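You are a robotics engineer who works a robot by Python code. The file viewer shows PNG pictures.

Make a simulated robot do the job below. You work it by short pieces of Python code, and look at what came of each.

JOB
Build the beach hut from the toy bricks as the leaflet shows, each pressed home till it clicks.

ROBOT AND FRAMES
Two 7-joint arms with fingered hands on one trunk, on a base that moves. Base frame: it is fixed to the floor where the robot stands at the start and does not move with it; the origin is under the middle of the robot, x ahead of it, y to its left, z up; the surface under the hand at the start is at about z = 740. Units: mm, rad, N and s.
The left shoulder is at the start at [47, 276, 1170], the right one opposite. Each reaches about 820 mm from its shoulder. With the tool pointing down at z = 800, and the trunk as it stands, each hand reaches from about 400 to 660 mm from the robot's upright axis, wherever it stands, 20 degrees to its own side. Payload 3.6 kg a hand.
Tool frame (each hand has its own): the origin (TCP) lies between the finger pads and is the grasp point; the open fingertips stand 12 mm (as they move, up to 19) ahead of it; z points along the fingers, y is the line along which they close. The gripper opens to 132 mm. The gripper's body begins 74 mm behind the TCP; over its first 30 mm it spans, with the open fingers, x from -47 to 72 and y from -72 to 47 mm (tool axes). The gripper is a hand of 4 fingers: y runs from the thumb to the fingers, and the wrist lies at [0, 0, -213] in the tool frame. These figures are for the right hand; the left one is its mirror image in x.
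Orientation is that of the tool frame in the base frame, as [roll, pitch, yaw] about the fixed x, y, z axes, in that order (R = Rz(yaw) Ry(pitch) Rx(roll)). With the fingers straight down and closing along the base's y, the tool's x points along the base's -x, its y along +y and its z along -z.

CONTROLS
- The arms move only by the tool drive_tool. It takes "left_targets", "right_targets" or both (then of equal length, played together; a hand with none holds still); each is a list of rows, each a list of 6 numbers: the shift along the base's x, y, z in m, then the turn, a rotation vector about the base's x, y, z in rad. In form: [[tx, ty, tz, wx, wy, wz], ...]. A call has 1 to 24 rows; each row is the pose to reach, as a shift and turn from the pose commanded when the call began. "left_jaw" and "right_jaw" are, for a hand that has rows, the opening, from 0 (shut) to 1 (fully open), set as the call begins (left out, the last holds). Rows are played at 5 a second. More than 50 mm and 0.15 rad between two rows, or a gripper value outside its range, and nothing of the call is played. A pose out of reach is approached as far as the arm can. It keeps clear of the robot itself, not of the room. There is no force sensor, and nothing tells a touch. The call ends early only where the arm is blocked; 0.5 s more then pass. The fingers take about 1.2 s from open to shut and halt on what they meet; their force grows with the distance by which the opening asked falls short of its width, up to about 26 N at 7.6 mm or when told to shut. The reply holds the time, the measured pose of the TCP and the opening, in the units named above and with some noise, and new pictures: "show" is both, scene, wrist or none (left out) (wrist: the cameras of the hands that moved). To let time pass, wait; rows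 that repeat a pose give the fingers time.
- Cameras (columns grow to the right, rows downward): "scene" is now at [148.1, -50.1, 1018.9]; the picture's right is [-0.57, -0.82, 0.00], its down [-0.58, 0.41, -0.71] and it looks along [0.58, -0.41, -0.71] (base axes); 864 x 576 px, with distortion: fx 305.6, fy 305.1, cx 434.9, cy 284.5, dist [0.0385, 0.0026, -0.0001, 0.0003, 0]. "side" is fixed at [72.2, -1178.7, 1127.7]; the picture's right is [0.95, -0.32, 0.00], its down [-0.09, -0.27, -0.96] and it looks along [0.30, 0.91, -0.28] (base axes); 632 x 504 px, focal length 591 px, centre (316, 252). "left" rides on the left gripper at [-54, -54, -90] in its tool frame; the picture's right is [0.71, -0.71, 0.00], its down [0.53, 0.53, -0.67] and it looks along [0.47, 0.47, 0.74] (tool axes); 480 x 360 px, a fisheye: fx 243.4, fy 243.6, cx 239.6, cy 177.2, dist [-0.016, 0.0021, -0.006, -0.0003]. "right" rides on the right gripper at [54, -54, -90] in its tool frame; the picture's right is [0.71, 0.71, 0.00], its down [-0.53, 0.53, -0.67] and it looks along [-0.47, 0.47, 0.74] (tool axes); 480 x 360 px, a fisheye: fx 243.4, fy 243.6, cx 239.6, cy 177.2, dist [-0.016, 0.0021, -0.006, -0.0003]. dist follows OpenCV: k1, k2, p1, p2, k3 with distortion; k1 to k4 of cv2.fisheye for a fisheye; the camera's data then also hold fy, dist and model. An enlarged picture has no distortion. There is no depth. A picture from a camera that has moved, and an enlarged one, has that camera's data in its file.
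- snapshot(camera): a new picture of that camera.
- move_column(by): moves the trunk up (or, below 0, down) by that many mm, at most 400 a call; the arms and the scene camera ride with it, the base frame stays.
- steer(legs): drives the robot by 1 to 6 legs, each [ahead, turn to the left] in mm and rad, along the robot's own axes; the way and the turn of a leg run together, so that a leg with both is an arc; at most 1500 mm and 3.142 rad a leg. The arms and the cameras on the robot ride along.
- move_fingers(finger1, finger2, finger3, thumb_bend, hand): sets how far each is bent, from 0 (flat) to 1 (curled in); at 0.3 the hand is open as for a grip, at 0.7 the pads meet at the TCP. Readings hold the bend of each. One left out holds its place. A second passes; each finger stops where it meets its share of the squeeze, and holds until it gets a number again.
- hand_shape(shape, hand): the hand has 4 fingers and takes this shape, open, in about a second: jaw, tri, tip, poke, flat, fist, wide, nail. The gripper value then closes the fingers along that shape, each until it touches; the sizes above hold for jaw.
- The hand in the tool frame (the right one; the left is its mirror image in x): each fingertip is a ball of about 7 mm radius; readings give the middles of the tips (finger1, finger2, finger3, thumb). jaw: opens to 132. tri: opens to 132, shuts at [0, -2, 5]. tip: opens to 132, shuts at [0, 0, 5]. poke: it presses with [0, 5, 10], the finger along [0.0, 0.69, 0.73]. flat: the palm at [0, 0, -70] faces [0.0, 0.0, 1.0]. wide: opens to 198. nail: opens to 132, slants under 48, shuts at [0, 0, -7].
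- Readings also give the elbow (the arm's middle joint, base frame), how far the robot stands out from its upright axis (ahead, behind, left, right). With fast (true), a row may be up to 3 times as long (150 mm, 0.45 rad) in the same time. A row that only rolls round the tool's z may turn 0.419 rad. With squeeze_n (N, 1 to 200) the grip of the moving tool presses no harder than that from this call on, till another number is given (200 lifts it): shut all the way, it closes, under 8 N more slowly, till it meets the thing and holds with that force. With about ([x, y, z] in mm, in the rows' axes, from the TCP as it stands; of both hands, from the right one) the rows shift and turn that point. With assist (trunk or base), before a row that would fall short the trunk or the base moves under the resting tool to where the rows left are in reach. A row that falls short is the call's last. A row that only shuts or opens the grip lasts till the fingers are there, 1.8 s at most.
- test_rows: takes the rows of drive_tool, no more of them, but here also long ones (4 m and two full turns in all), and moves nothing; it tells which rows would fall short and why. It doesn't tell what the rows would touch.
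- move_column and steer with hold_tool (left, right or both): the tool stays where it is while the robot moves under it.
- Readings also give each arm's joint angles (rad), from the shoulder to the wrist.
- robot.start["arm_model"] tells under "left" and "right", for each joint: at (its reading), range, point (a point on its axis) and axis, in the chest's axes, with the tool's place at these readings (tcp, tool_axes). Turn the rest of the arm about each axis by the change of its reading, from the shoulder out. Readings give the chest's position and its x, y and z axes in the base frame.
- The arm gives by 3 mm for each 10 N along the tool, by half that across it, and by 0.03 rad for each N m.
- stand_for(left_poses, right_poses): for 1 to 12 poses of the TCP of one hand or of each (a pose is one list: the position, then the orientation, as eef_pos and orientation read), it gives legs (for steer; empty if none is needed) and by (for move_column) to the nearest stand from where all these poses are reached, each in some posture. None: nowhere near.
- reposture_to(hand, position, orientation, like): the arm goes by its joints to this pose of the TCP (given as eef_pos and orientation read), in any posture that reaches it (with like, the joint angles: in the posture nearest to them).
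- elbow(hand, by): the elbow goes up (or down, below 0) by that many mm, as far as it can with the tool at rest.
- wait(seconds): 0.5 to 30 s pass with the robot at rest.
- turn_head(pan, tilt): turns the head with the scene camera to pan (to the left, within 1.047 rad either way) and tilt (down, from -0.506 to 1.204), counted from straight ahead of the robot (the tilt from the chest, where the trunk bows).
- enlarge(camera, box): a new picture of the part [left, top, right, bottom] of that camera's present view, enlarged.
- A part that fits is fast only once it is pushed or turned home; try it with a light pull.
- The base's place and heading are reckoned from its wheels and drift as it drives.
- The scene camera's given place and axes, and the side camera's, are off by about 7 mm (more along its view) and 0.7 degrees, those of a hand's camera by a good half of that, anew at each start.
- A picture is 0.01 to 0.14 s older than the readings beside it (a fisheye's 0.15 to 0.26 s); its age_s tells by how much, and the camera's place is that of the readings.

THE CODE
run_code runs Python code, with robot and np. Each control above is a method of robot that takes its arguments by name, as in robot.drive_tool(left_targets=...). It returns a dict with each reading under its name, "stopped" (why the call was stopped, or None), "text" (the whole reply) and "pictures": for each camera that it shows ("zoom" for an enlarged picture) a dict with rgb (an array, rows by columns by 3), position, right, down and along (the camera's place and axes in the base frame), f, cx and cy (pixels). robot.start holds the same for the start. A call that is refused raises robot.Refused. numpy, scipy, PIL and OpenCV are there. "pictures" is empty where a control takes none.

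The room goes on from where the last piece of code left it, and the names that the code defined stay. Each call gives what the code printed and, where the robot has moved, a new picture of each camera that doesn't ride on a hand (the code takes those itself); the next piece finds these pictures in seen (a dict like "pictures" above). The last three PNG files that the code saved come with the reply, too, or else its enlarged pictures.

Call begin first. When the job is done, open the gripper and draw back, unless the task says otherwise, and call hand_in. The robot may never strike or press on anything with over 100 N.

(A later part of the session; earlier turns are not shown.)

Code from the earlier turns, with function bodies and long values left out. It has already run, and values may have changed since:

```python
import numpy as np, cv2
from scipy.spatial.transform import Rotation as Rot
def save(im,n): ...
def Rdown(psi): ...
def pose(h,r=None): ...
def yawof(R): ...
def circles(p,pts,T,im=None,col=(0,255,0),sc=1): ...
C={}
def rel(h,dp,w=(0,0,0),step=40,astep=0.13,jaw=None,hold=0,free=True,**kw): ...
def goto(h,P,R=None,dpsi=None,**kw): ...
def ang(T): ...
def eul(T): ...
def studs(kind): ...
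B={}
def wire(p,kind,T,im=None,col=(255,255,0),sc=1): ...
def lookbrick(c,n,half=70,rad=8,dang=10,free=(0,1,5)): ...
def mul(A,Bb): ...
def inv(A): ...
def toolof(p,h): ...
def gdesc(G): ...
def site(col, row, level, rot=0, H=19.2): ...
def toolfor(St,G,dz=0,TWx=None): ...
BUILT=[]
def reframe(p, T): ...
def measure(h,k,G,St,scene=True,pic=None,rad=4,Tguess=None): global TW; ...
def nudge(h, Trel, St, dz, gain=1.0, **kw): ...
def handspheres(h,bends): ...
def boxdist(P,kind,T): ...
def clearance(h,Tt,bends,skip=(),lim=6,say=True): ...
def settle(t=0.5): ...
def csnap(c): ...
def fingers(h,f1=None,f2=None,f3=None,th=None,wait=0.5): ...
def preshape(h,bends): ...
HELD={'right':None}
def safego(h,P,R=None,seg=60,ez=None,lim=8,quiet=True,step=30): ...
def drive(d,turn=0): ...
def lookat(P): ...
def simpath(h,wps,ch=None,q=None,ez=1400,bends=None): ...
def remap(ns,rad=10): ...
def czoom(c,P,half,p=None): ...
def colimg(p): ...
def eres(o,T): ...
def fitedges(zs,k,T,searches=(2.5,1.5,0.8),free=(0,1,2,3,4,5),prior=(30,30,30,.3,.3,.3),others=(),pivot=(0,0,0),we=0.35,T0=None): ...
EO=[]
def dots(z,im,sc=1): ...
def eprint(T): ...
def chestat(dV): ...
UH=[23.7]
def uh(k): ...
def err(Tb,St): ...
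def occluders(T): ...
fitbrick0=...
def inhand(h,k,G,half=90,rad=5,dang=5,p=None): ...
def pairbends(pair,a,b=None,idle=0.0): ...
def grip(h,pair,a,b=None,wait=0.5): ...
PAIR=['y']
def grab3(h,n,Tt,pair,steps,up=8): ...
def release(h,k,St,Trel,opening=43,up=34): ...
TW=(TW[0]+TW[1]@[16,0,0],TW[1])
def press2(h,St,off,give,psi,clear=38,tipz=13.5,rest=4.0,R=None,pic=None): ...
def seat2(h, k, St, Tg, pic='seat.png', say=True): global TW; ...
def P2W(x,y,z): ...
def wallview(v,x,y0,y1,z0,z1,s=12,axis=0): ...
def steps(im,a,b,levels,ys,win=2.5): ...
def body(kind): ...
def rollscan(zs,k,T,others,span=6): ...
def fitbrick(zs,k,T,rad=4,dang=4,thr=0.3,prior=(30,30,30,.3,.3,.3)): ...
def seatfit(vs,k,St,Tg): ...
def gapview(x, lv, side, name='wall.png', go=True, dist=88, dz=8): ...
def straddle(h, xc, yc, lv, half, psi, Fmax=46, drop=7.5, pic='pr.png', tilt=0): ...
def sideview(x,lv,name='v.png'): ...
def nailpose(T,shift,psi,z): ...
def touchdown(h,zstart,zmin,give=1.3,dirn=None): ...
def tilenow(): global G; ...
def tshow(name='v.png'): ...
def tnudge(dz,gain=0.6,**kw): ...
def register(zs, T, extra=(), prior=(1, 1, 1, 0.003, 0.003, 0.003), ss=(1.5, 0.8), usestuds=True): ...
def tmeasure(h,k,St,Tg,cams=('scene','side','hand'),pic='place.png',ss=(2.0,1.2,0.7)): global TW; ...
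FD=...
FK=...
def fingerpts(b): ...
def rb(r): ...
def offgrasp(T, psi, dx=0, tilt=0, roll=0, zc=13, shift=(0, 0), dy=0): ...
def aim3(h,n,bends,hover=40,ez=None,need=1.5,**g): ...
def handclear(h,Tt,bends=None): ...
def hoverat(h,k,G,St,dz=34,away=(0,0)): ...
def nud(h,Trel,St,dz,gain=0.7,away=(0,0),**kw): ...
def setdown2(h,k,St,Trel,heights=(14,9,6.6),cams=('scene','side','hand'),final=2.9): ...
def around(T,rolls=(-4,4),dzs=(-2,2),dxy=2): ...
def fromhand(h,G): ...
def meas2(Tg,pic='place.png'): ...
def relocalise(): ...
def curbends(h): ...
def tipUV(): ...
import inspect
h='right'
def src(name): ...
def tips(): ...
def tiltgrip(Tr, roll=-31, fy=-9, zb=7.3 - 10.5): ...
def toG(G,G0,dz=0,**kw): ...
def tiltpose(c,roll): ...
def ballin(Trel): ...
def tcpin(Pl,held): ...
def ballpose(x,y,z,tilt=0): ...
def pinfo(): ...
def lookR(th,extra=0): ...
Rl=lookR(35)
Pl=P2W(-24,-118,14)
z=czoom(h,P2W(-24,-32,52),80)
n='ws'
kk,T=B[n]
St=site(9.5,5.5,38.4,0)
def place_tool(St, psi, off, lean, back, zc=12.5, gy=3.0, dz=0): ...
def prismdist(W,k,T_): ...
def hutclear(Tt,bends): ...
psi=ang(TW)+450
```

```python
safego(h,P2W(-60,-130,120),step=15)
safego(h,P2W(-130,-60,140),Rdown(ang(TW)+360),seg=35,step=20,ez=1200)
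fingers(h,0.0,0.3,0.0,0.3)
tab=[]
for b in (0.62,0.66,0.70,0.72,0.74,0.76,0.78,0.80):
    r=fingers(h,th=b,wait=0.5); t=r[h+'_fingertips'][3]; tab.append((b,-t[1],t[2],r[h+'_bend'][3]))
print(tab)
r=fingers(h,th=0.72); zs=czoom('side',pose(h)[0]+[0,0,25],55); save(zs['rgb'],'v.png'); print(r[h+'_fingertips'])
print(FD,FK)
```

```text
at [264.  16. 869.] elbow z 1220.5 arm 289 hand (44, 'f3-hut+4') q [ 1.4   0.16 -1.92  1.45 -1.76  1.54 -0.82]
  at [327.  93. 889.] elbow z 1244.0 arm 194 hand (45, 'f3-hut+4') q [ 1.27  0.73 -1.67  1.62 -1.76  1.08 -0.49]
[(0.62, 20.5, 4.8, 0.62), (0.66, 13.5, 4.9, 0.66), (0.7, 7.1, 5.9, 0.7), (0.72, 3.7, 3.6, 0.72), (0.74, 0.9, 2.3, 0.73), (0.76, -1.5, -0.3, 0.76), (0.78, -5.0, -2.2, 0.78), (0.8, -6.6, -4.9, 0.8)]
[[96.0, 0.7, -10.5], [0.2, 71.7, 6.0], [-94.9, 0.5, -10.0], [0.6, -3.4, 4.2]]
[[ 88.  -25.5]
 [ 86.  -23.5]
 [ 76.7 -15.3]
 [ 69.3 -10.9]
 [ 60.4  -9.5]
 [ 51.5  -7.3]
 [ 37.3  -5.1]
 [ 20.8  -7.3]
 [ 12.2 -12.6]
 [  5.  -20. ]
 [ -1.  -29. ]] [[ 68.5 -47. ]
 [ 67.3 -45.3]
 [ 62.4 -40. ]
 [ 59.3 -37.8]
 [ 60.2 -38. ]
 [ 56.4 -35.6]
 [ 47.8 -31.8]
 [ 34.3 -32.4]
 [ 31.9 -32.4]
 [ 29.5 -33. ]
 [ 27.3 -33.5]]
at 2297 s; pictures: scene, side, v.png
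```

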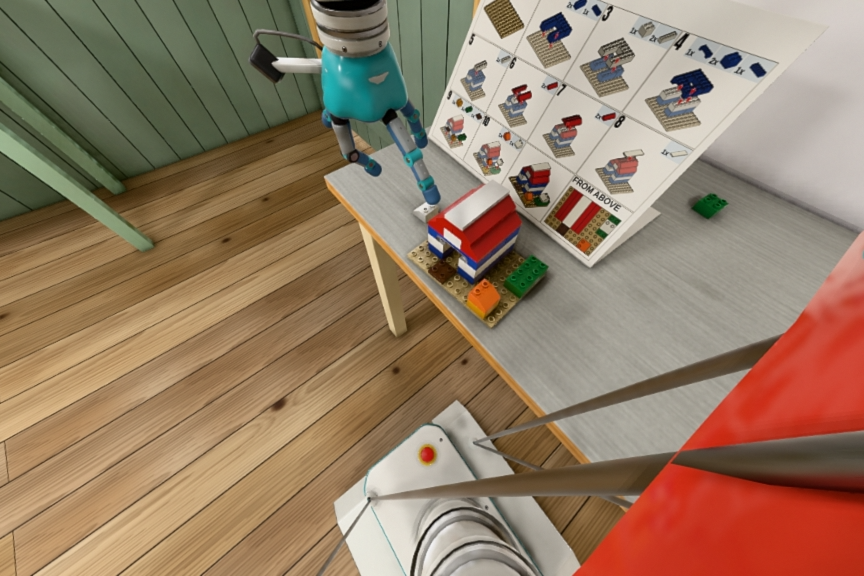

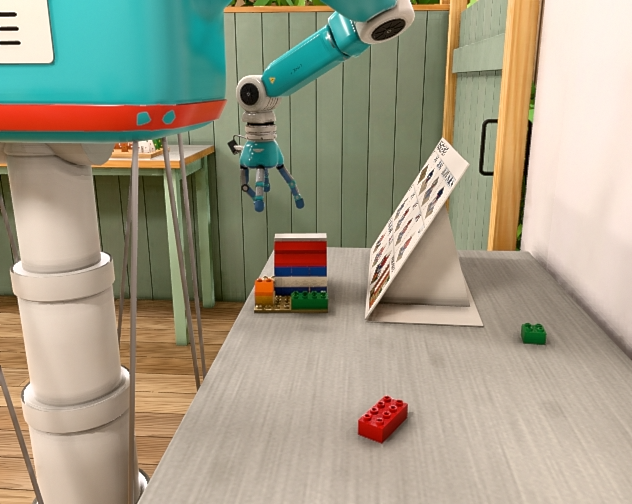

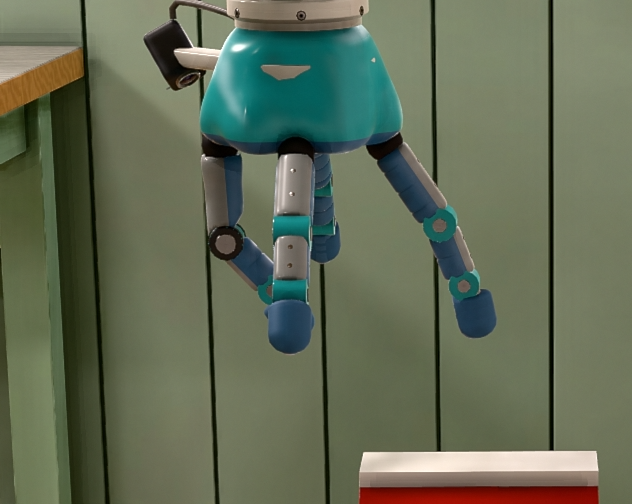

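```python
psi=ang(TW)+450
for off,lean in ((15.5,5),(15.5,6),(15.5,7),(17,6)):
    Tp=place_tool(St,psi,off,lean,0,zc=13.2,dz=3); G0=mul(inv(Tp),mul(TW,(St[0]+[0,0,3],St[1]))); Tt=mul(T,inv(G0)); Tp0=place_tool(St,psi,off,lean,0,zc=13.2,dz=-2)
    print(off,lean,'open',hutclear(Tp,[0,rb(24.5+off),1,rb(24.5-off)])['f2'],'shut',hutclear(Tp0,[0,rb(20.5+off),1,rb(20.5-off)])['f2'],clearance(h,Tp0,[0,rb(20.5+off),1,rb(20.5-off)],say=False))
    print('    pick',clearance(h,Tt,[0,rb(27+off),1,rb(27-off)],skip=[n],say=False))
off,lean=15.5,6
Tp=place_tool(St,psi,off,lean,0,zc=13.2,dz=3); G0=mul(inv(Tp),mul(TW,(St[0]+[0,0,3],St[1]))); Tt=mul(T,inv(G0)); print(gdesc(G0))
bends=[0,rb(28+off),1.0,rb(28-off)]
simpath(h,[(Tt[0]+[0,0,130],Tt[1]),Tt,(Tt[0]+[0,0,135],Tt[1]),(P2W(0,-20,140),Rdown(300)),(Tp[0]+[0,0,90],Tp[1]),Tp],ez=1200,bends=bends)
```

```text
15.5 5 open (4.2, 12) shut (5.7, 12) {'f1': (18.4, 'built19'), 'f2': (5.2, 'built16'), 'f3': (32.7, 'built16'), 'th': (3.7, 'built16'), 'palm': (52.2, 'built14'), 'cam': (111.3, 'built16')}
    pick {'f1': (22.3, 'table'), 'f2': (7.2, 'table'), 'f3': (17.9, 'built11'), 'th': (2.2, 'table'), 'palm': (29.8, 'built13'), 'cam': (89.8, 'table')}
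15.5 6 open (4.8, 12) shut (6.5, 12) {'f1': (18.3, 'built19'), 'f2': (5.4, 'built16'), 'f3': (32.5, 'built16'), 'th': (3.4, 'built16'), 'palm': (53.3, 'built14'), 'cam': (110.9, 'built16')}
    pick {'f1': (22.0, 'table'), 'f2': (7.8, 'table'), 'f3': (17.9, 'built11'), 'th': (1.7, 'table'), 'palm': (29.5, 'built11'), 'cam': (88.3, 'table')}
15.5 7 open (5.4, 12) shut (7.4, 12) {'f1': (18.3, 'built19'), 'f2': (5.7, 'built16'), 'f3': (32.3, 'built16'), 'th': (3.1, 'built16'), 'palm': (54.3, 'built14'), 'cam': (110.2, 'table')}
    pick {'f1': (21.7, 'table'), 'f2': (8.3, 'table'), 'f3': (17.9, 'built11'), 'th': (1.2, 'table'), 'palm': (29.1, 'built11'), 'cam': (86.7, 'table')}
17 6 open (5.6, 12) shut (7.3, 12) {'f1': (19.1, 'built19'), 'f2': (5.4, 'built16'), 'f3': (32.6, 'built16'), 'th': (4.4, 'built16'), 'palm': (54.0, 'built14'), 'cam': (111.6, 'table')}
    pick {'f1': (21.9, 'table'), 'f2': (7.8, 'table'), 'f3': (17.9, 'built11'), 'th': (1.7, 'table'), 'palm': (29.4, 'built11'), 'cam': (88.1, 'table')}
(array([ 3.  , 16.53, -4.6 ]), 'tilt', array([ 5.99, -0.  ]), 'yaw -90.00')
   [393. 101. 886.] miss 0.0 elbow [ 583.  -69. 1200.] [ 1.05  0.8  -1.39  1.59 -1.95  1.32 -0.65] arm 138 hand (80, 'th-hut+4')
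   [393. 101. 756.] miss 0.0 elbow [ 490.  -27. 1200.] [ 1.24  0.49 -2.13  1.18 -1.57  0.7  -0.65] arm 137 hand (22, 'f3-hut+4')
   [393. 101. 891.] miss 0.0 elbow [ 584.  -70. 1200.] [ 1.04  0.81 -1.37  1.6  -1.95  1.34 -0.65] arm 137 hand (84, 'th-hut+4')
   [379. -32. 889.] miss 0.0 elbow [ 638. -118. 1200.] [ 0.92  1.   -1.44  2.12 -2.1   1.28 -1.11] arm 118 hand (31, 'f2-hut+4')
   [ 443. -114.  875.] miss 0.0 elbow [ 698. -219. 1200.] [ 0.56  1.26 -1.36  2.38 -2.46  1.2  -1.87] arm 122 hand (51, 'f2-hut+4')
   [ 443. -114.  785.] miss 0.0 elbow [ 651. -133. 1200.] [ 0.93  1.04 -2.02  2.1  -2.68  0.88 -1.49] arm 96 hand (7, 'f2-hut+4')
at 2297 s; pictures: none, as the robot has not moved
```

```python
off,lean=16.5,6.5
Tp=place_tool(St,psi,off,lean,0,zc=13.4,dz=3); G0=mul(inv(Tp),mul(TW,(St[0]+[0,0,3],St[1]))); Tt=mul(T,inv(G0)); print(gdesc(G0))
fingers(h,0.0,0.3,None,0.3); preshape(h,[0,0.3,1.0,0.3])
bends=[0,rb(28+off),1.0,rb(28-off)]; r=preshape(h,bends); print(r[h+'_fingertips'])
safego(h,Tt[0]+[0,0,125],Tt[1],seg=35,step=18,ez=1190)
safego(h,Tt[0]+[0,0,40],seg=30,step=14); settle()
T2,z=lookbrick(h,n,half=60,rad=8,dang=8); print(T2[0]-T[0],ang(T2)-ang(T))
save(wire(z,kk,T2,circles(z,studs(kk),T2,sc=1.5),sc=1.5),'pick.png')
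p=csnap('right'); save(cv2.resize(p['rgb'],None,fx=2,fy=2),'b.png')
```

```text
(array([ 3.  , 17.59, -4.39]), 'tilt', array([ 6.49, -0.  ]), 'yaw -90.00')
[[96.0, 0.7, -10.5], [-0.3, 44.9, 5.1], [16.8, 0.3, -38.6], [0.0, -11.8, 5.3]]
  at [392. 101. 881.] elbow z 1247.2 arm 190 hand (78, 'th-hut+4') q [ 1.27  0.8  -1.72  1.6  -1.79  1.11 -0.56]
  at [392. 101. 796.] elbow z 1192.1 arm 155 hand (29, 'f3-hut+4') q [ 1.13  0.65 -1.75  1.35 -1.86  1.   -0.62]
ws score 0.54 2 [420.65 -54.22 762.4 ] [  0.     0.   165.24] err 0.01
[ 1.2633965  -1.21733737  0.        ] 0.1345430991187868
at 2313 s; pictures: scene, side, pick.png, b.png
```

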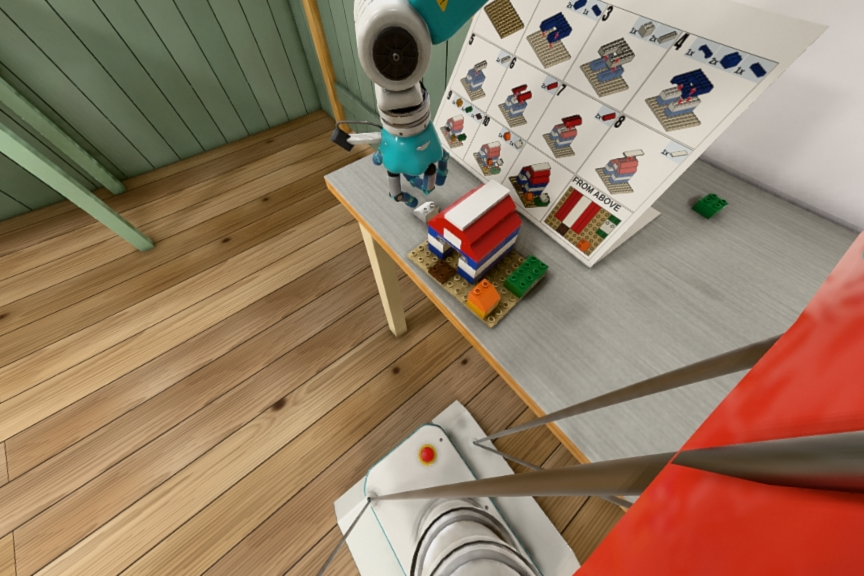

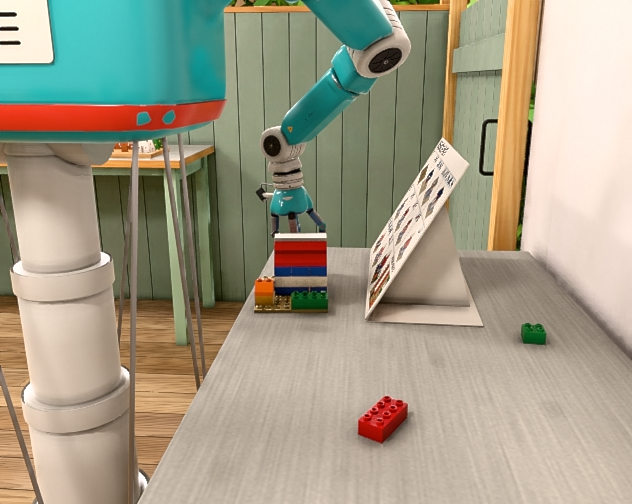

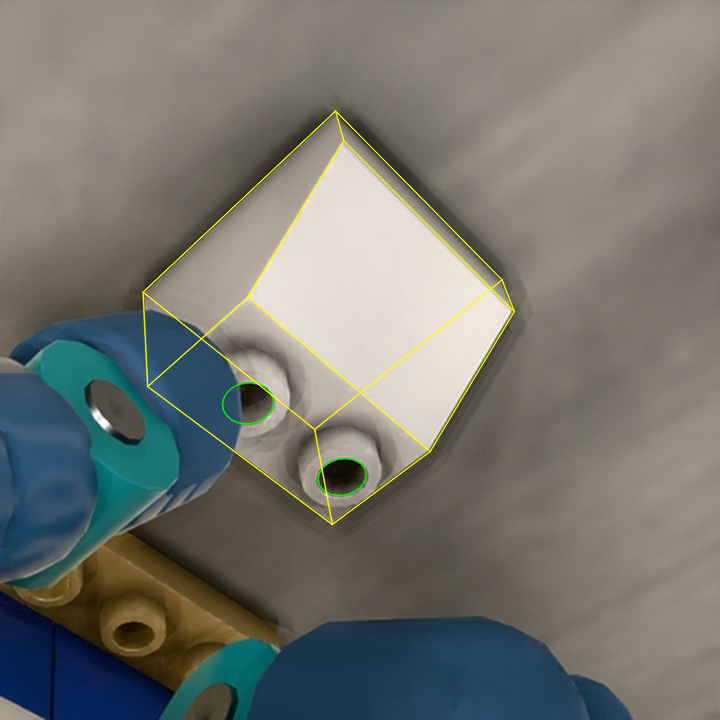

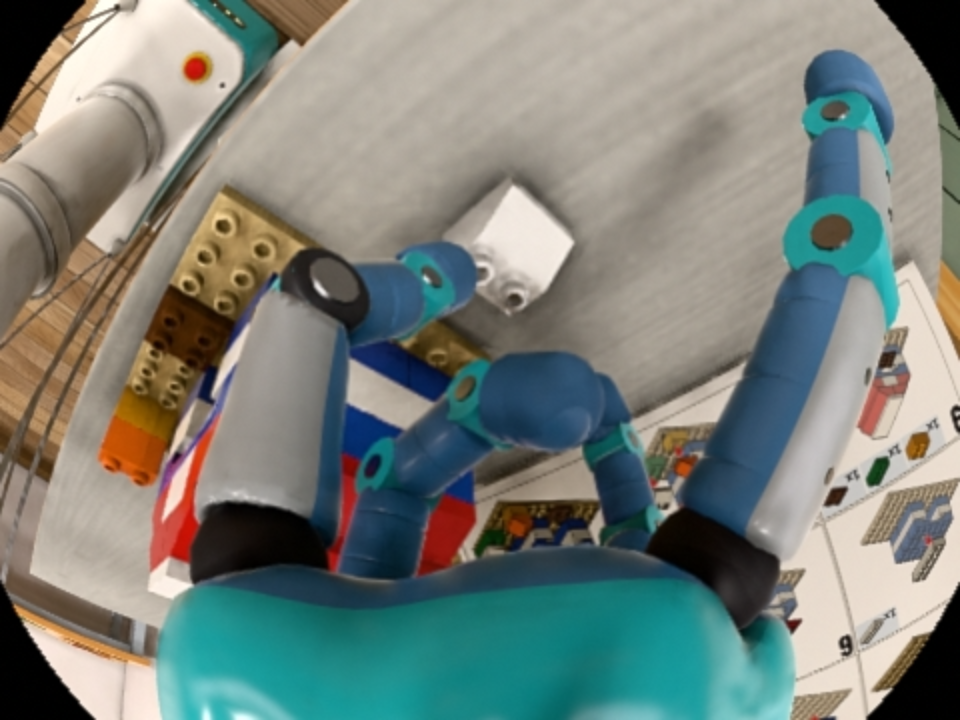

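```python
T=((T2[0]+T[0])/2,T2[1]); B[n]=(kk,T)
psi=ang(TW)+360
Tp=place_tool(St,psi,off,lean,0,zc=13.4,dz=3); G0=mul(inv(Tp),mul(TW,(St[0]+[0,0,3],St[1]))); Tt=mul(T,inv(G0)); print(gdesc(G0),yawof(Tt[1]))
bends=[rb(28+off),1.0,rb(28-off),0.0]
print('place',clearance(h,Tp,[rb(24.5+off),1,rb(24.5-off),0],say=False)); print('pick',clearance(h,Tt,bends,skip=[n],say=False))
safego(h,C[h][0]+[0,0,100],seg=35,step=15)
fingers(h,0.3,0.3,None,0.3); preshape(h,[0.3,0.3,0.3,0.3])
safego(h,Tt[0]+[0,0,140],Tt[1],seg=35,step=15,ez=1200)
preshape(h,[0.3,1.0,0.3,0.0]); r=preshape(h,bends); print(r[h+'_fingertips'])
safego(h,Tt[0]+[0,0,36],seg=30,step=14,ez=1170); settle()
T2,z=lookbrick(h,n,half=60,rad=8,dang=8); print(T2[0]-T[0],ang(T2)-ang(T))
save(wire(z,kk,T2,circles(z,studs(kk),T2,sc=1.5),sc=1.5),'pick.png')
p=csnap('right'); save(cv2.resize(p['rgb'],None,fx=2,fy=2),'b.png')
```

```text
(array([17.59, -3.  , -4.39]), 'tilt', array([-0.  , -6.49]), 'yaw 180.00') 165.2368974226292
place {'f1': (5.3, 'built12'), 'f2': (37.6, 'built16'), 'f3': (8.1, 'built16'), 'th': (23.0, 'built19'), 'palm': (58.5, 'built14'), 'cam': (40.4, 'built15')}
pick {'f1': (8.4, 'table'), 'f2': (17.5, 'built11'), 'f3': (1.5, 'table'), 'th': (22.0, 'table'), 'palm': (29.1, 'built11'), 'cam': (101.5, 'built11')}
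  at [392. 101. 896.] elbow z 1255.6 arm 166 hand (33, 'f3-hut+4') q [ 1.28  0.82 -1.7   1.63 -1.78  1.14 -0.56]
  at [393. 100. 896.] elbow z 1239.9 arm 175 hand (64, 'f3-hut+4') q [ 1.2   0.83 -1.59  1.63 -1.84  1.21  0.99]
[[47.6, 0.0, 6.3], [0.5, -17.4, -37.5], [-12.9, 0.4, 6.0], [0.0, -97.9, -11.6]]
  at [393. 100. 792.] elbow z 1177.3 arm 138 hand (27, 'f2-hut+4') q [ 1.05  0.65 -1.64  1.34 -1.93  1.06  0.92]
ws score 0.73 2 [419.5 -52.9 762.4] [  0.     0.   165.47] err 0.05
[-0.51772728  0.71277953  0.        ] 0.23365201062708252
at 2336 s; pictures: scene, side, pick.png, b.png
```

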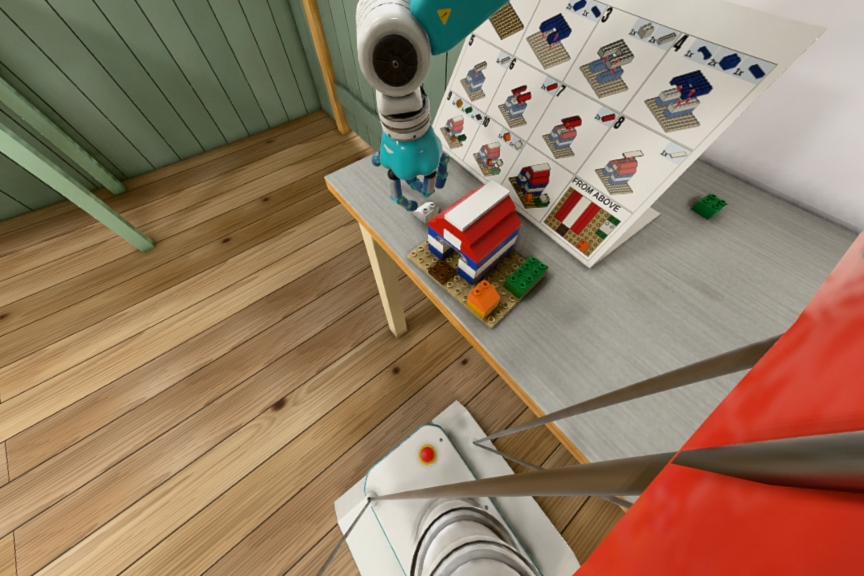

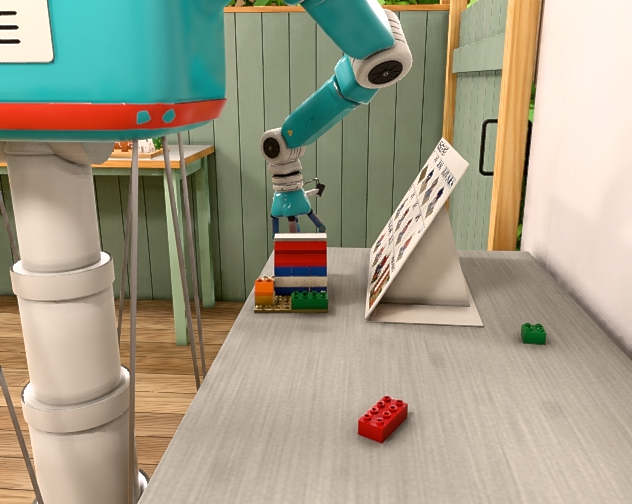

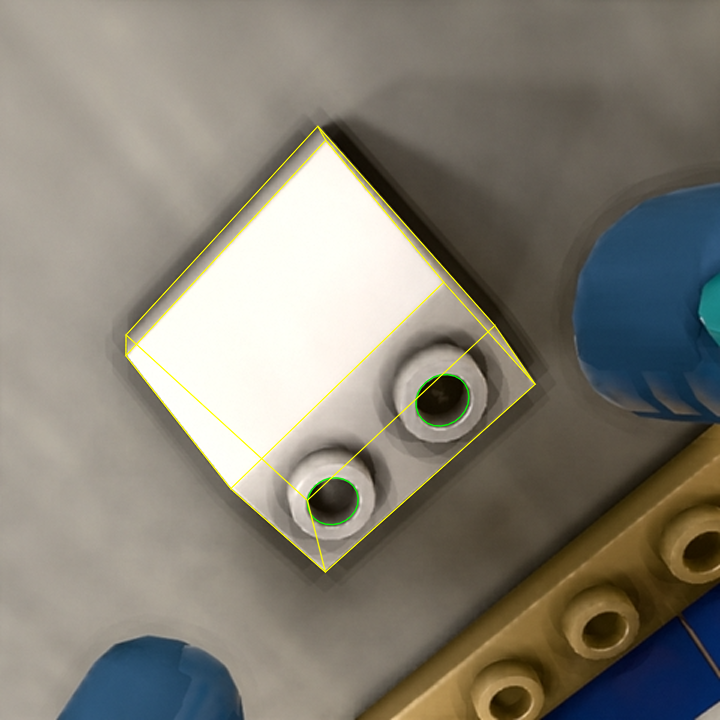

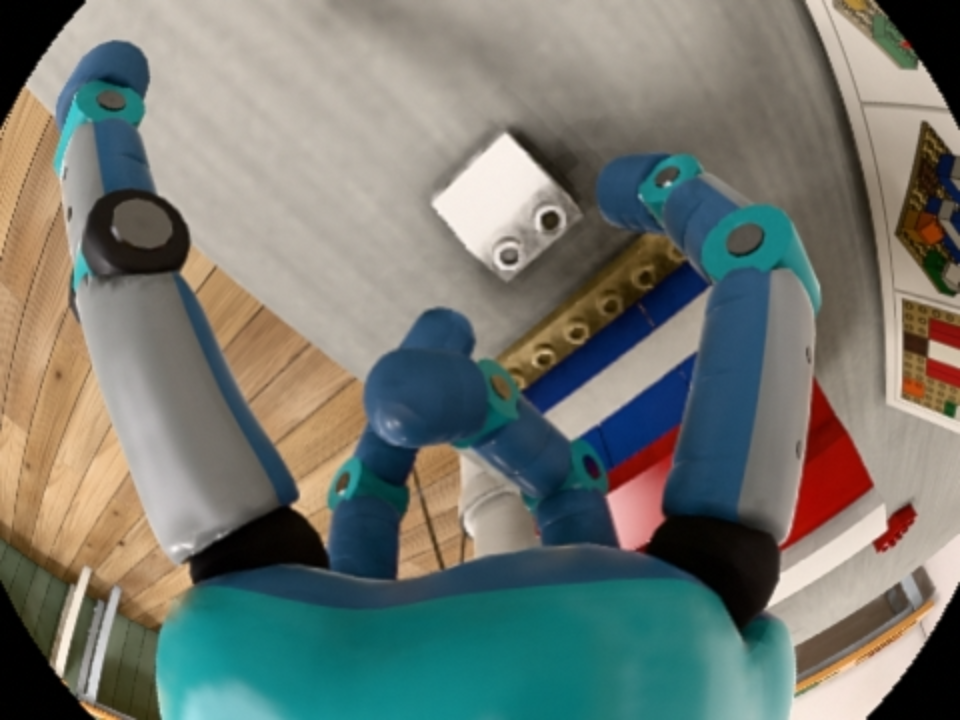

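```python
T=((T2[0]*2+T[0])/3,T2[1]); B[n]=(kk,T); Tt=mul(T,inv(G0)); UH[0]=uh(kk); PAIR[0]='x'
goto(h,Tt[0]+[0,0,18],Tt[1],step=9); goto(h,Tt[0]+[0,0,4],step=5); settle()
G=mul(inv(pose(h)),T); G,z,Tb,nn,e=inhand(h,kk,G,half=60,rad=4); print(gdesc(G),nn)
G,z,Tb=toG(G,G0,0.3); g0=G[0].copy()
for r_ in (25.5,22.3,19.3):
    r=grip(h,'x',rb(r_+off),rb(r_-off)); print(r_,tips())
G,z,Tb,nn,e=inhand(h,kk,G,half=60,rad=4); print(gdesc(G),nn,eul(Tb))
rel(h,[0,0,7],step=3.5); settle(1.5); print(tips())
G,z,Tb,nn,e=inhand(h,kk,G,half=60,rad=5); print(gdesc(G),nn,eul(Tb),Tb[0]-T[0])
save(dots(z,wire(z,kk,Tb,circles(z,studs(kk),Tb,sc=1.5),sc=1.5),1.5),'pick.png')
z=czoom('scene',Tb[0],40); save(z['rgb'],'a.png')
```

```text
(array([17.52, -2.45,  0.99]), 'tilt', array([-1.13, -6.41]), 'yaw 179.74') [2, 71]
  move [ 0.37 -0.68 -5.05]
   (array([16.96, -3.12, -4.78]), 'tilt', array([-1.04, -6.49]), 'yaw 179.75') [2, 73] [-0.62  0.28  0.32]
25.5 [[43.2, -0.2, 4.8], [-9.8, 0.5, 5.6]]
22.3 [[39.7, 0.2, 4.8], [-7.4, -0.1, 6.9]]
19.3 [[37.1, 0.5, 5.0], [-3.8, -0.7, 2.5]]
(array([18.36, -4.1 , -7.94]), 'tilt', array([-0.34, -4.11]), 'yaw 173.44') [2, 52] [  0.6    2.32 171.62]
[[37.1, 0.5, 5.0], [-3.8, -0.7, 2.5]]
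(array([19.35, -4.76, -9.24]), 'tilt', array([ 0.67, -4.99]), 'yaw 175.51') [2, 51] [ -0.56   1.68 169.53] [ 2.30372355  1.03609478 10.82321375]
at 2347 s; pictures: scene, side, pick.png, a.png
```

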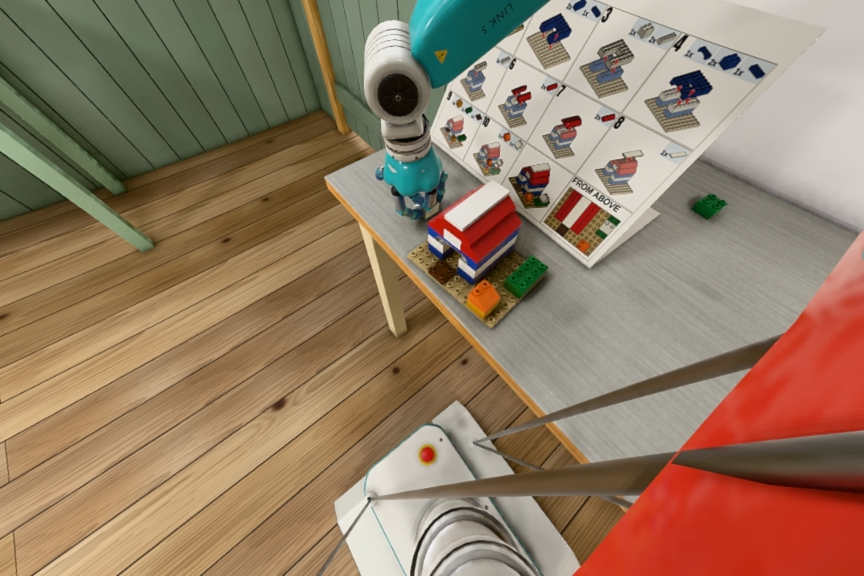

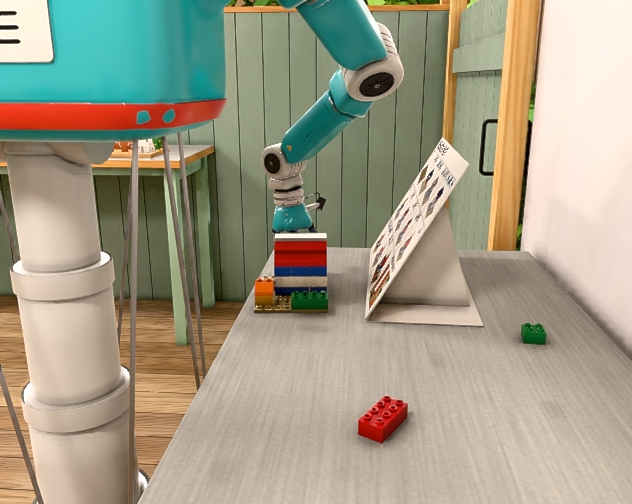

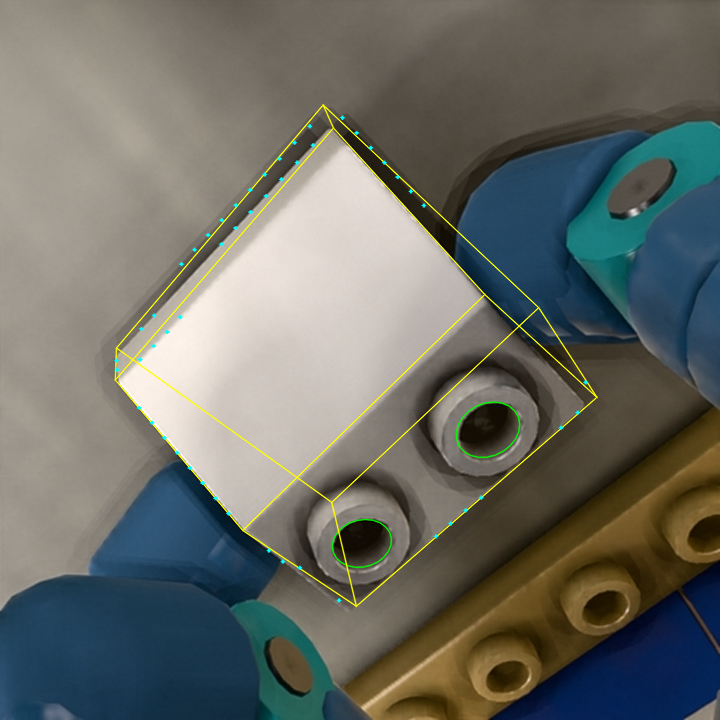

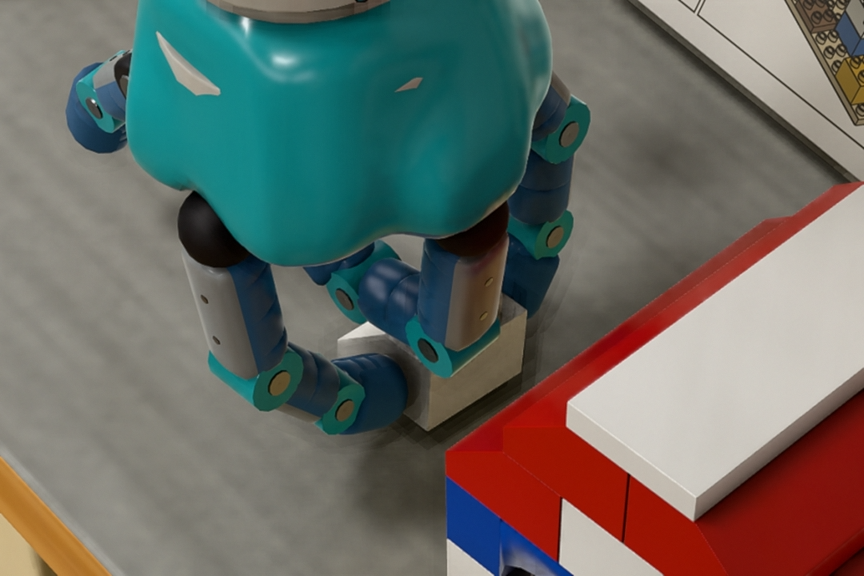

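```python
for nme in ['fitedges','rollscan','fitbrick0','occluders']:
    s=src(nme); print(s[1] if s else nme)
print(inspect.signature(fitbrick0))
```

```text
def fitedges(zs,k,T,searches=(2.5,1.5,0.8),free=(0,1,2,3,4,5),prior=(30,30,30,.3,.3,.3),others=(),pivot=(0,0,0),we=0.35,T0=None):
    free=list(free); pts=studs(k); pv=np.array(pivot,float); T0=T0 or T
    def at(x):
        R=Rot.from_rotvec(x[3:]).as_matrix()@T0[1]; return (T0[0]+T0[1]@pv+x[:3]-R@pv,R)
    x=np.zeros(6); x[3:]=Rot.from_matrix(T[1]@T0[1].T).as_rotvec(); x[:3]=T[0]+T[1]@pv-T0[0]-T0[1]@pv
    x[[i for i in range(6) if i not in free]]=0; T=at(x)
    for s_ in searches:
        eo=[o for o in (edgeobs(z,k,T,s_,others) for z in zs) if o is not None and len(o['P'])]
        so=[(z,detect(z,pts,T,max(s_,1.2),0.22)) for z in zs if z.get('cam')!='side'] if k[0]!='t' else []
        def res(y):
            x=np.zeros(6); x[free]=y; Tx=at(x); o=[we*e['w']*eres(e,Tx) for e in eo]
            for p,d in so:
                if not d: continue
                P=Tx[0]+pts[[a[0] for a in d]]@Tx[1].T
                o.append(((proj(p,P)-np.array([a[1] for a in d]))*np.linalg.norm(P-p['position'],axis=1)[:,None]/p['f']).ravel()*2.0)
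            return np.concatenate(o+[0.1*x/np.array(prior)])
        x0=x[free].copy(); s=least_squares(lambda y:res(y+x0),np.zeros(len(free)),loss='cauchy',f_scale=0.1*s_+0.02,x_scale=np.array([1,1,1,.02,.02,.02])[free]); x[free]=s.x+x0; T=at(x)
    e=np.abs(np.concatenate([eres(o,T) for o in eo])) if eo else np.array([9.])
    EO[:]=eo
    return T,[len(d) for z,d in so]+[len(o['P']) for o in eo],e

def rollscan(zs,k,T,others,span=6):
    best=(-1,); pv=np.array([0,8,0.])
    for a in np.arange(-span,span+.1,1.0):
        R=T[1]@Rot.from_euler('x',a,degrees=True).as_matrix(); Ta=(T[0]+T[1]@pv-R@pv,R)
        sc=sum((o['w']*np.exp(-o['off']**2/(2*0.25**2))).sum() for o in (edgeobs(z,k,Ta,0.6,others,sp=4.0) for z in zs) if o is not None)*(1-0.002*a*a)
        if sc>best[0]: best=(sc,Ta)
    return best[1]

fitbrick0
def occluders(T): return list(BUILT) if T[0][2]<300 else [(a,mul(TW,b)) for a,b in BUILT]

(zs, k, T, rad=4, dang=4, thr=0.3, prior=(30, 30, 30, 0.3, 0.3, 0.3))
at 2347 s; pictures: none, as the robot has not moved
```

```python
def multifit(zs,k,T_,rx=(-12,-8,-4,0,4,8,12),ry=(-9,-4.5,0,4.5,9),others=()):
    out=[]; pv=np.array([0,8,0.])
    for a in rx:
        for b in ry:
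            R=T_[1]@Rot.from_euler('xy',[a,b],degrees=True).as_matrix(); Ta=(T_[0]+T_[1]@pv-R@pv,R)
            try:
                Ta,_,_=fitbrick0(zs[:1],k,Ta,2,2,0.22,(5,5,5,.004,.004,.05))
                Tf,nn,e=fitedges(zs,k,Ta,searches=(1.5,0.9,0.6),others=others,prior=(10,10,10,.2,.2,.2))
            except Exception as ex: continue
            sc=sum((o['w']*np.exp(-eres(o,Tf)**2/(2*0.15**2))).sum() for o in EO); out.append((sc,Tf,nn,np.median(e)))
    out.sort(key=lambda o:-o[0]); return out
z=czoom(h,Tb[0]-[0,0,10],70); Tb=mul(toolof(z,h),G)
out=multifit([z],kk,Tb)
for sc,Tf,nn,e in out[:6]: print(round(sc,1),gdesc(mul(inv(toolof(z,h)),Tf)),eul(Tf),nn,round(e,3))
Tb=out[0][1]; G=mul(inv(toolof(z,h)),Tb); fitedges([z],kk,Tb,searches=(0.6,))
save(dots(z,wire(z,kk,Tb,circles(z,studs(kk),Tb,sc=1.5),sc=1.5),1.5),'pick.png')
```

```text
47.8 (array([19.12, -3.13, -6.58]), 'tilt', array([ -0.77, -11.06]), 'yaw 179.81') [  0.73  -4.5  165.25] [2, 60] 0.045
47.0 (array([19.11, -3.12, -6.57]), 'tilt', array([ -0.75, -11.02]), 'yaw 179.79') [  0.71  -4.47 165.26] [2, 60] 0.046
47.0 (array([19.11, -3.12, -6.56]), 'tilt', array([ -0.76, -11.02]), 'yaw 179.80') [  0.72  -4.47 165.26] [2, 60] 0.045
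47.0 (array([19.11, -3.12, -6.56]), 'tilt', array([ -0.76, -11.02]), 'yaw 179.79') [  0.72  -4.47 165.26] [2, 60] 0.046
46.9 (array([19.11, -3.13, -6.57]), 'tilt', array([ -0.76, -11.  ]), 'yaw 179.78') [  0.72  -4.44 165.28] [2, 60] 0.047
46.9 (array([19.11, -3.13, -6.58]), 'tilt', array([ -0.76, -11.  ]), 'yaw 179.78') [  0.72  -4.44 165.28] [2, 60] 0.048
at 2347 s; pictures: pick.png
```

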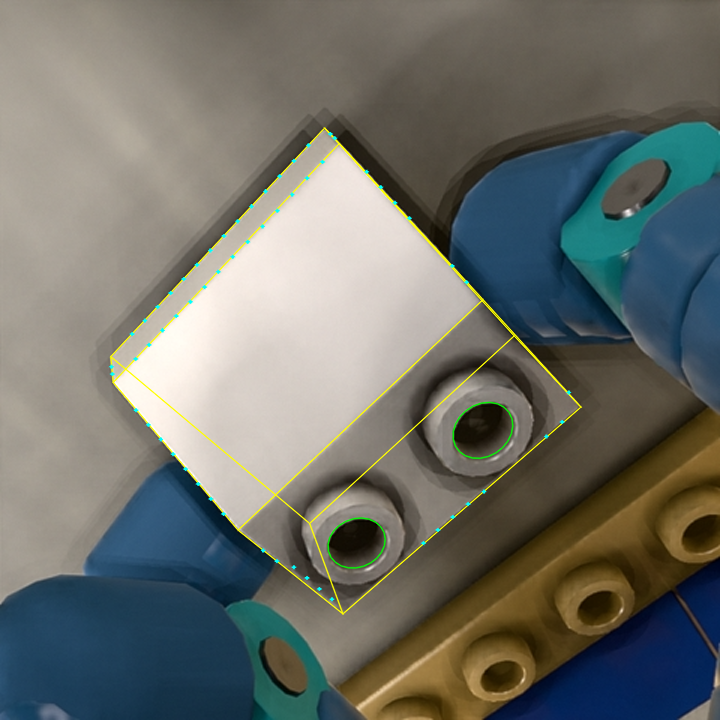

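```python
del B[n]; HELD[h]=(kk,G)
def refit(G):
    p=csnap(h); T_=mul(toolof(p,h),G); z=czoom(h,T_[0]-[0,0,10],70,p); T_=mul(toolof(z,h),G)
    out=multifit([z],kk,T_,rx=(-2,0,2),ry=(-3,0,3)); G_=mul(inv(toolof(z,h)),out[0][1]); print('  ',round(out[0][0]),gdesc(G_),out[0][2]); return G_
settle(2.0); G=refit(G)
Tp=toolfor(St,G,3.0); cb=[rb(37),1.0,0.72,0]
print(yawof(Tp[1]),clearance(h,Tp,cb,say=False)); print(clearance(h,toolfor(St,G,-1),[rb(41),1.0,0.69,0],say=False))
simpath(h,[(C[h][0]+[0,0,130],C[h][1])],ez=1200,bends=cb)
simpath(h,[(P2W(-100,0,150),C[h][1]),(P2W(0,10,150),Rdown(210)),(Tp[0]+[0,0,100],Tp[1]),Tp],ch=chestat(-80),ez=1200,bends=cb)
```

```text
47 (array([19.14, -3.16, -6.57]), 'tilt', array([ -0.8 , -11.09]), 'yaw 179.79') [2, 60]
-105.02931291972178 {'f1': (8.8, 'built16'), 'f2': (34.1, 'built16'), 'f3': (4.7, 'built16'), 'th': (21.6, 'built19'), 'palm': (61.2, 'built14'), 'cam': (47.9, 'built15')}
{'f1': (8.0, 'built9'), 'f2': (30.2, 'built16'), 'f3': (3.3, 'built16'), 'th': (18.3, 'built19'), 'palm': (59.5, 'built14'), 'cam': (45.4, 'built15')}
   [393. 100. 892.] miss 0.0 elbow [ 584.  -70. 1200.] [ 1.05  0.81 -1.37  1.61 -1.95  1.35  0.93] arm 138 hand (157, 'f1-leaflet')
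   [389.  69. 899.] miss 0.0 elbow [ 555. -133. 1200.] [ 1.09  0.72 -1.33  1.39 -1.91  1.36  0.78] arm 152 hand (163, 'f1-leaflet')
   [409. -29. 899.] miss 0.0 elbow [ 631. -193. 1200.] [ 0.91  0.98 -1.28  1.85 -1.95  1.3   0.15] arm 123 hand (156, 'brick-leaflet')
   [ 443. -116.  881.] miss 0.0 elbow [ 687. -280. 1200.] [ 0.62  1.22 -1.27  2.23 -2.37  1.14 -0.41] arm 139 hand (63, 'f1-hut+4')
   [ 443. -116.  781.] miss 0.0 elbow [ 642. -206. 1200.] [ 0.94  1.03 -1.9   1.93 -2.59  0.78 -0.05] arm 92 hand (15, 'f1-hut+4')
at 2349 s; pictures: scene, side, 4575_zoom.png
```

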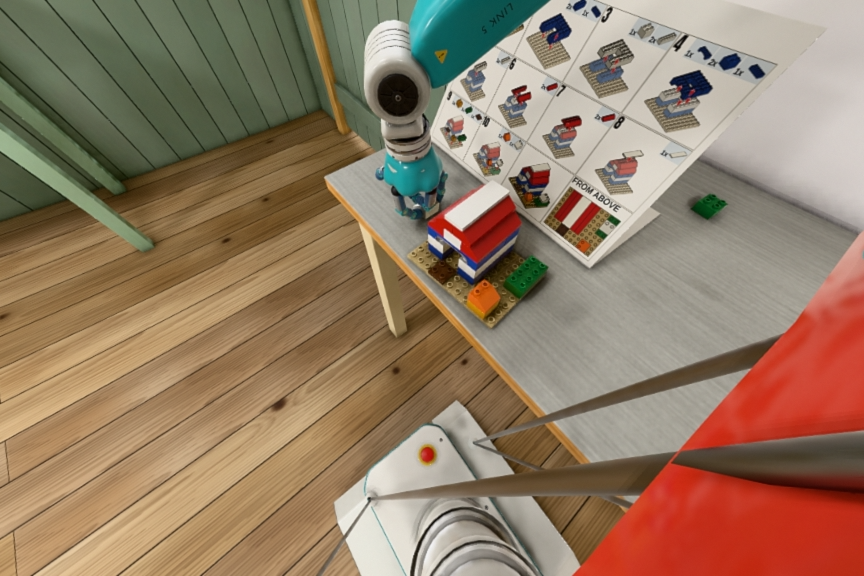

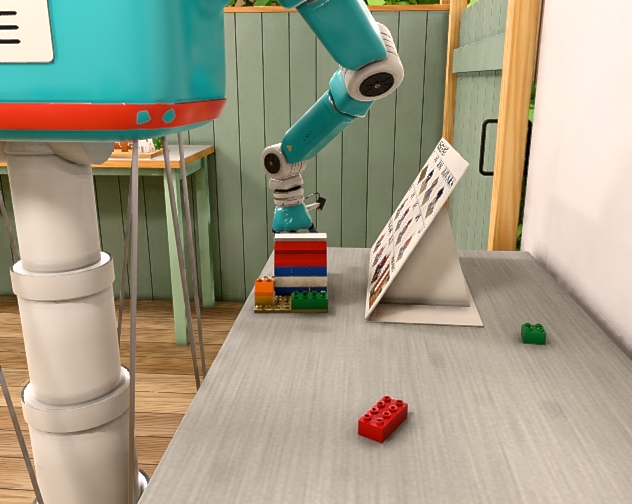

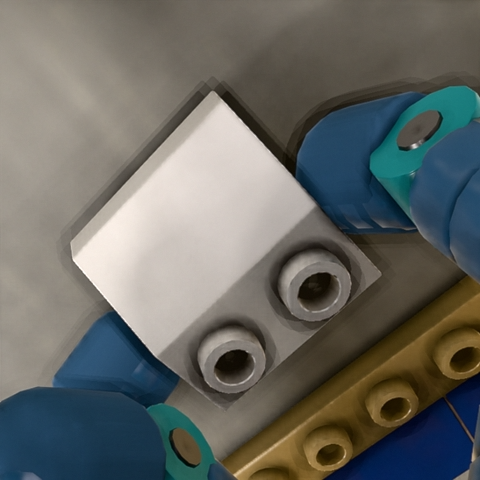

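```python
safego(h,C[h][0]+[0,0,135],seg=35,step=14,ez=1180)
w=Rot.from_matrix(Tp[1]@C[h][1].T).as_rotvec(); Rm=Rot.from_rotvec(w*0.6).as_matrix()@C[h][1]
safego(h,P2W(10,5,150),Rm,seg=35,step=16,ez=1200)
drive(-100); lookat(P2W(50,20,20)); relocalise()
G=refit(G); HELD[h]=(kk,G); Tp=toolfor((St[0]+[8,0,0],St[1]),G,0)
safego(h,Tp[0]+[0,0,105],Tp[1],seg=35,step=16,ez=1190)
safego(h,Tp[0]+[0,0,28],seg=30,step=12,ez=1170); settle()
G=refit(G)
Trel,G=measure(h,kk,G,St,pic='place.png',rad=4); print(gdesc(G))
zs=czoom('side',mul(TW,St)[0],45); save(zs['rgb'],'v.png')
```

```text
at [393. 100. 897.] elbow z 1280.0 arm 159 hand (24, 'f2-hut+4') q [ 1.38  0.81 -1.85  1.63 -1.71  1.04  1.02]
  at [405. -40. 899.] elbow z 1297.5 arm 194 hand (159, 'f1-leaflet') q [ 1.37  1.01 -2.05  2.26 -2.32  1.01  0.74]
base UV [ 129. -442.] heading 88.1
[405. -40. 899.] elbow [ 588. -155. 1308.] 194
  drift at plate [-0.4  0.5  0. ] 0.1 29 0.05 z 749.9
base UV [ 129. -442.] heading 88.0
   34 (array([18.88, -2.95, -6.44]), 'tilt', array([ -0.03, -10.32]), 'yaw 179.69') [2, 50]
  at [ 444. -124.  883.] elbow z 1308.3 arm 145 hand (69, 'f1-hut+4') q [ 1.38  1.12 -2.17  2.19 -2.41  0.77  0.04]
  at [ 443. -124.  806.] elbow z 1244.0 arm 106 hand (22, 'f1-hut+4') q [ 1.2   1.   -2.14  1.99 -2.54  0.72  0.09]
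   34 (array([18.95, -2.86, -6.51]), 'tilt', array([  0.07, -10.34]), 'yaw 179.81') [2, 44]
  off [ 8.59 -0.95 28.07] deg [-0.39  0.21 -0.12] | hand 22/0.12 scene 23/0.08 brick [2, 1, 42, 20] 0.05
(array([19.01, -2.91, -6.6 ]), 'tilt', array([  0.07, -10.25]), 'yaw 179.95')
at 2368 s; pictures: scene, side, place.png, v.png
```

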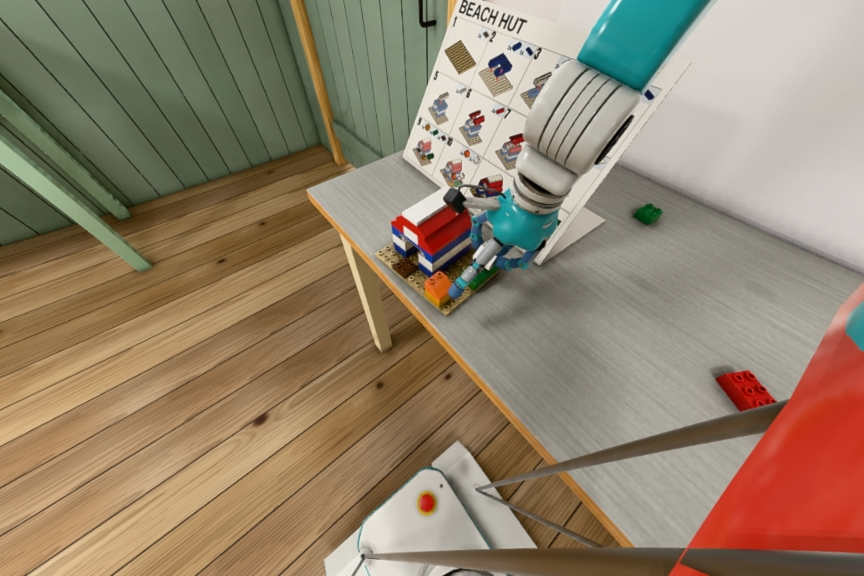

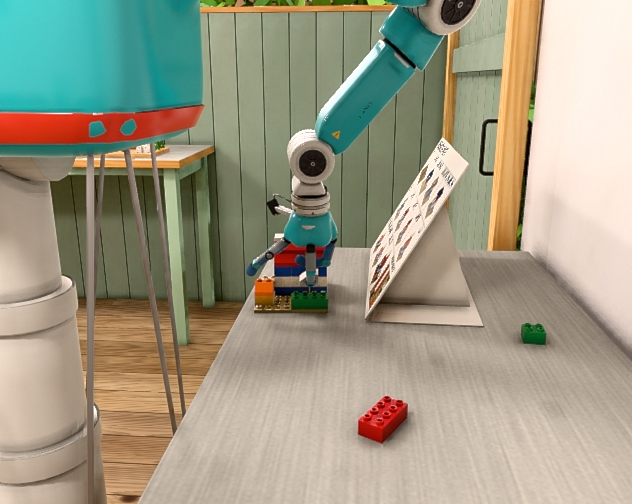

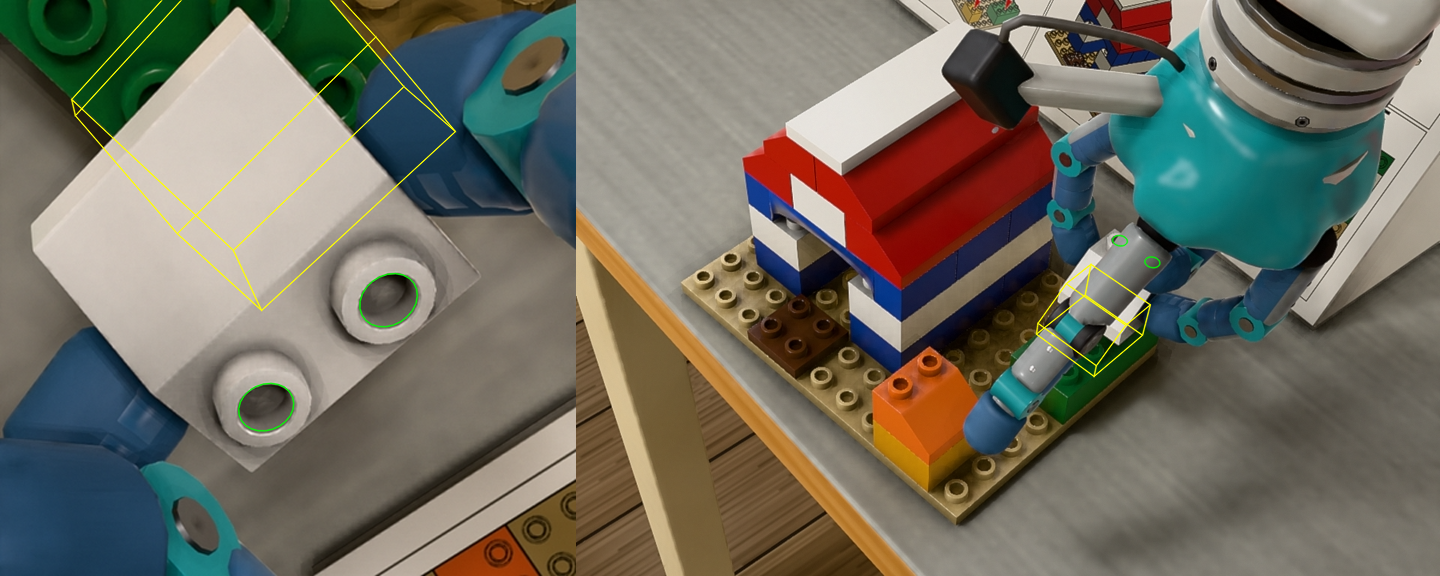

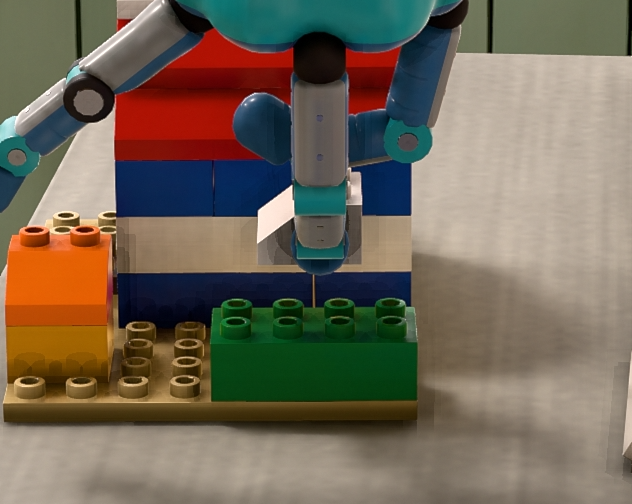

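```python
def sidefit(Trel):
    z=czoom('side',mul(TW,Trel)[0]-[0,0,18],36); T_,s_=register([z],TW,[(kk,Trel)],prior=(1,1,1,.001,.001,.001)); v=reframe(z,T_)
    Tf,nn,e=fitedges([v],kk,Trel,searches=(1.5,0.9,0.6),free=(1,2,3),others=list(BUILT),prior=(10,10,10,.1,.1,.1)); d,w=err(Tf,St)
    print('  side: y,z',d[1:].round(2),'rx',w[0].round(2),nn,s_); save(dots(v,wire(v,kk,Tf,sc=1.6),1.6),'v.png'); return Tf
nudge(h,Trel,(St[0]+[1.5,0,0],St[1]),16,step=6); Trel,G=measure(h,kk,G,St,scene=False)
nudge(h,Trel,(St[0]+[0.3,0,0],St[1]),9.5,step=4); Trel,G=measure(h,kk,G,St,scene=False,pic='place.png'); print(gdesc(G))
sidefit(Trel)
z=czoom('scene',P2W(35,32,55),35); save(z['rgb'],'a.png')
```

```text
off [ 1.06  0.86 15.97] deg [ 0.04 -0.25 -0.12] | hand 18/0.14 brick [2, 49] 0.04
  off [-0.5   0.06  9.97] deg [ 0.01 -0.22 -0.11] | hand 17/0.14 brick [2, 50] 0.04
(array([18.95, -2.84, -6.52]), 'tilt', array([  0.14, -10.33]), 'yaw 179.87')
  side: y,z [-0.11  9.67] rx -0.24 [28] 0+225/0.07
at 2371 s; pictures: scene, side, place.png, v.png, a.png
```

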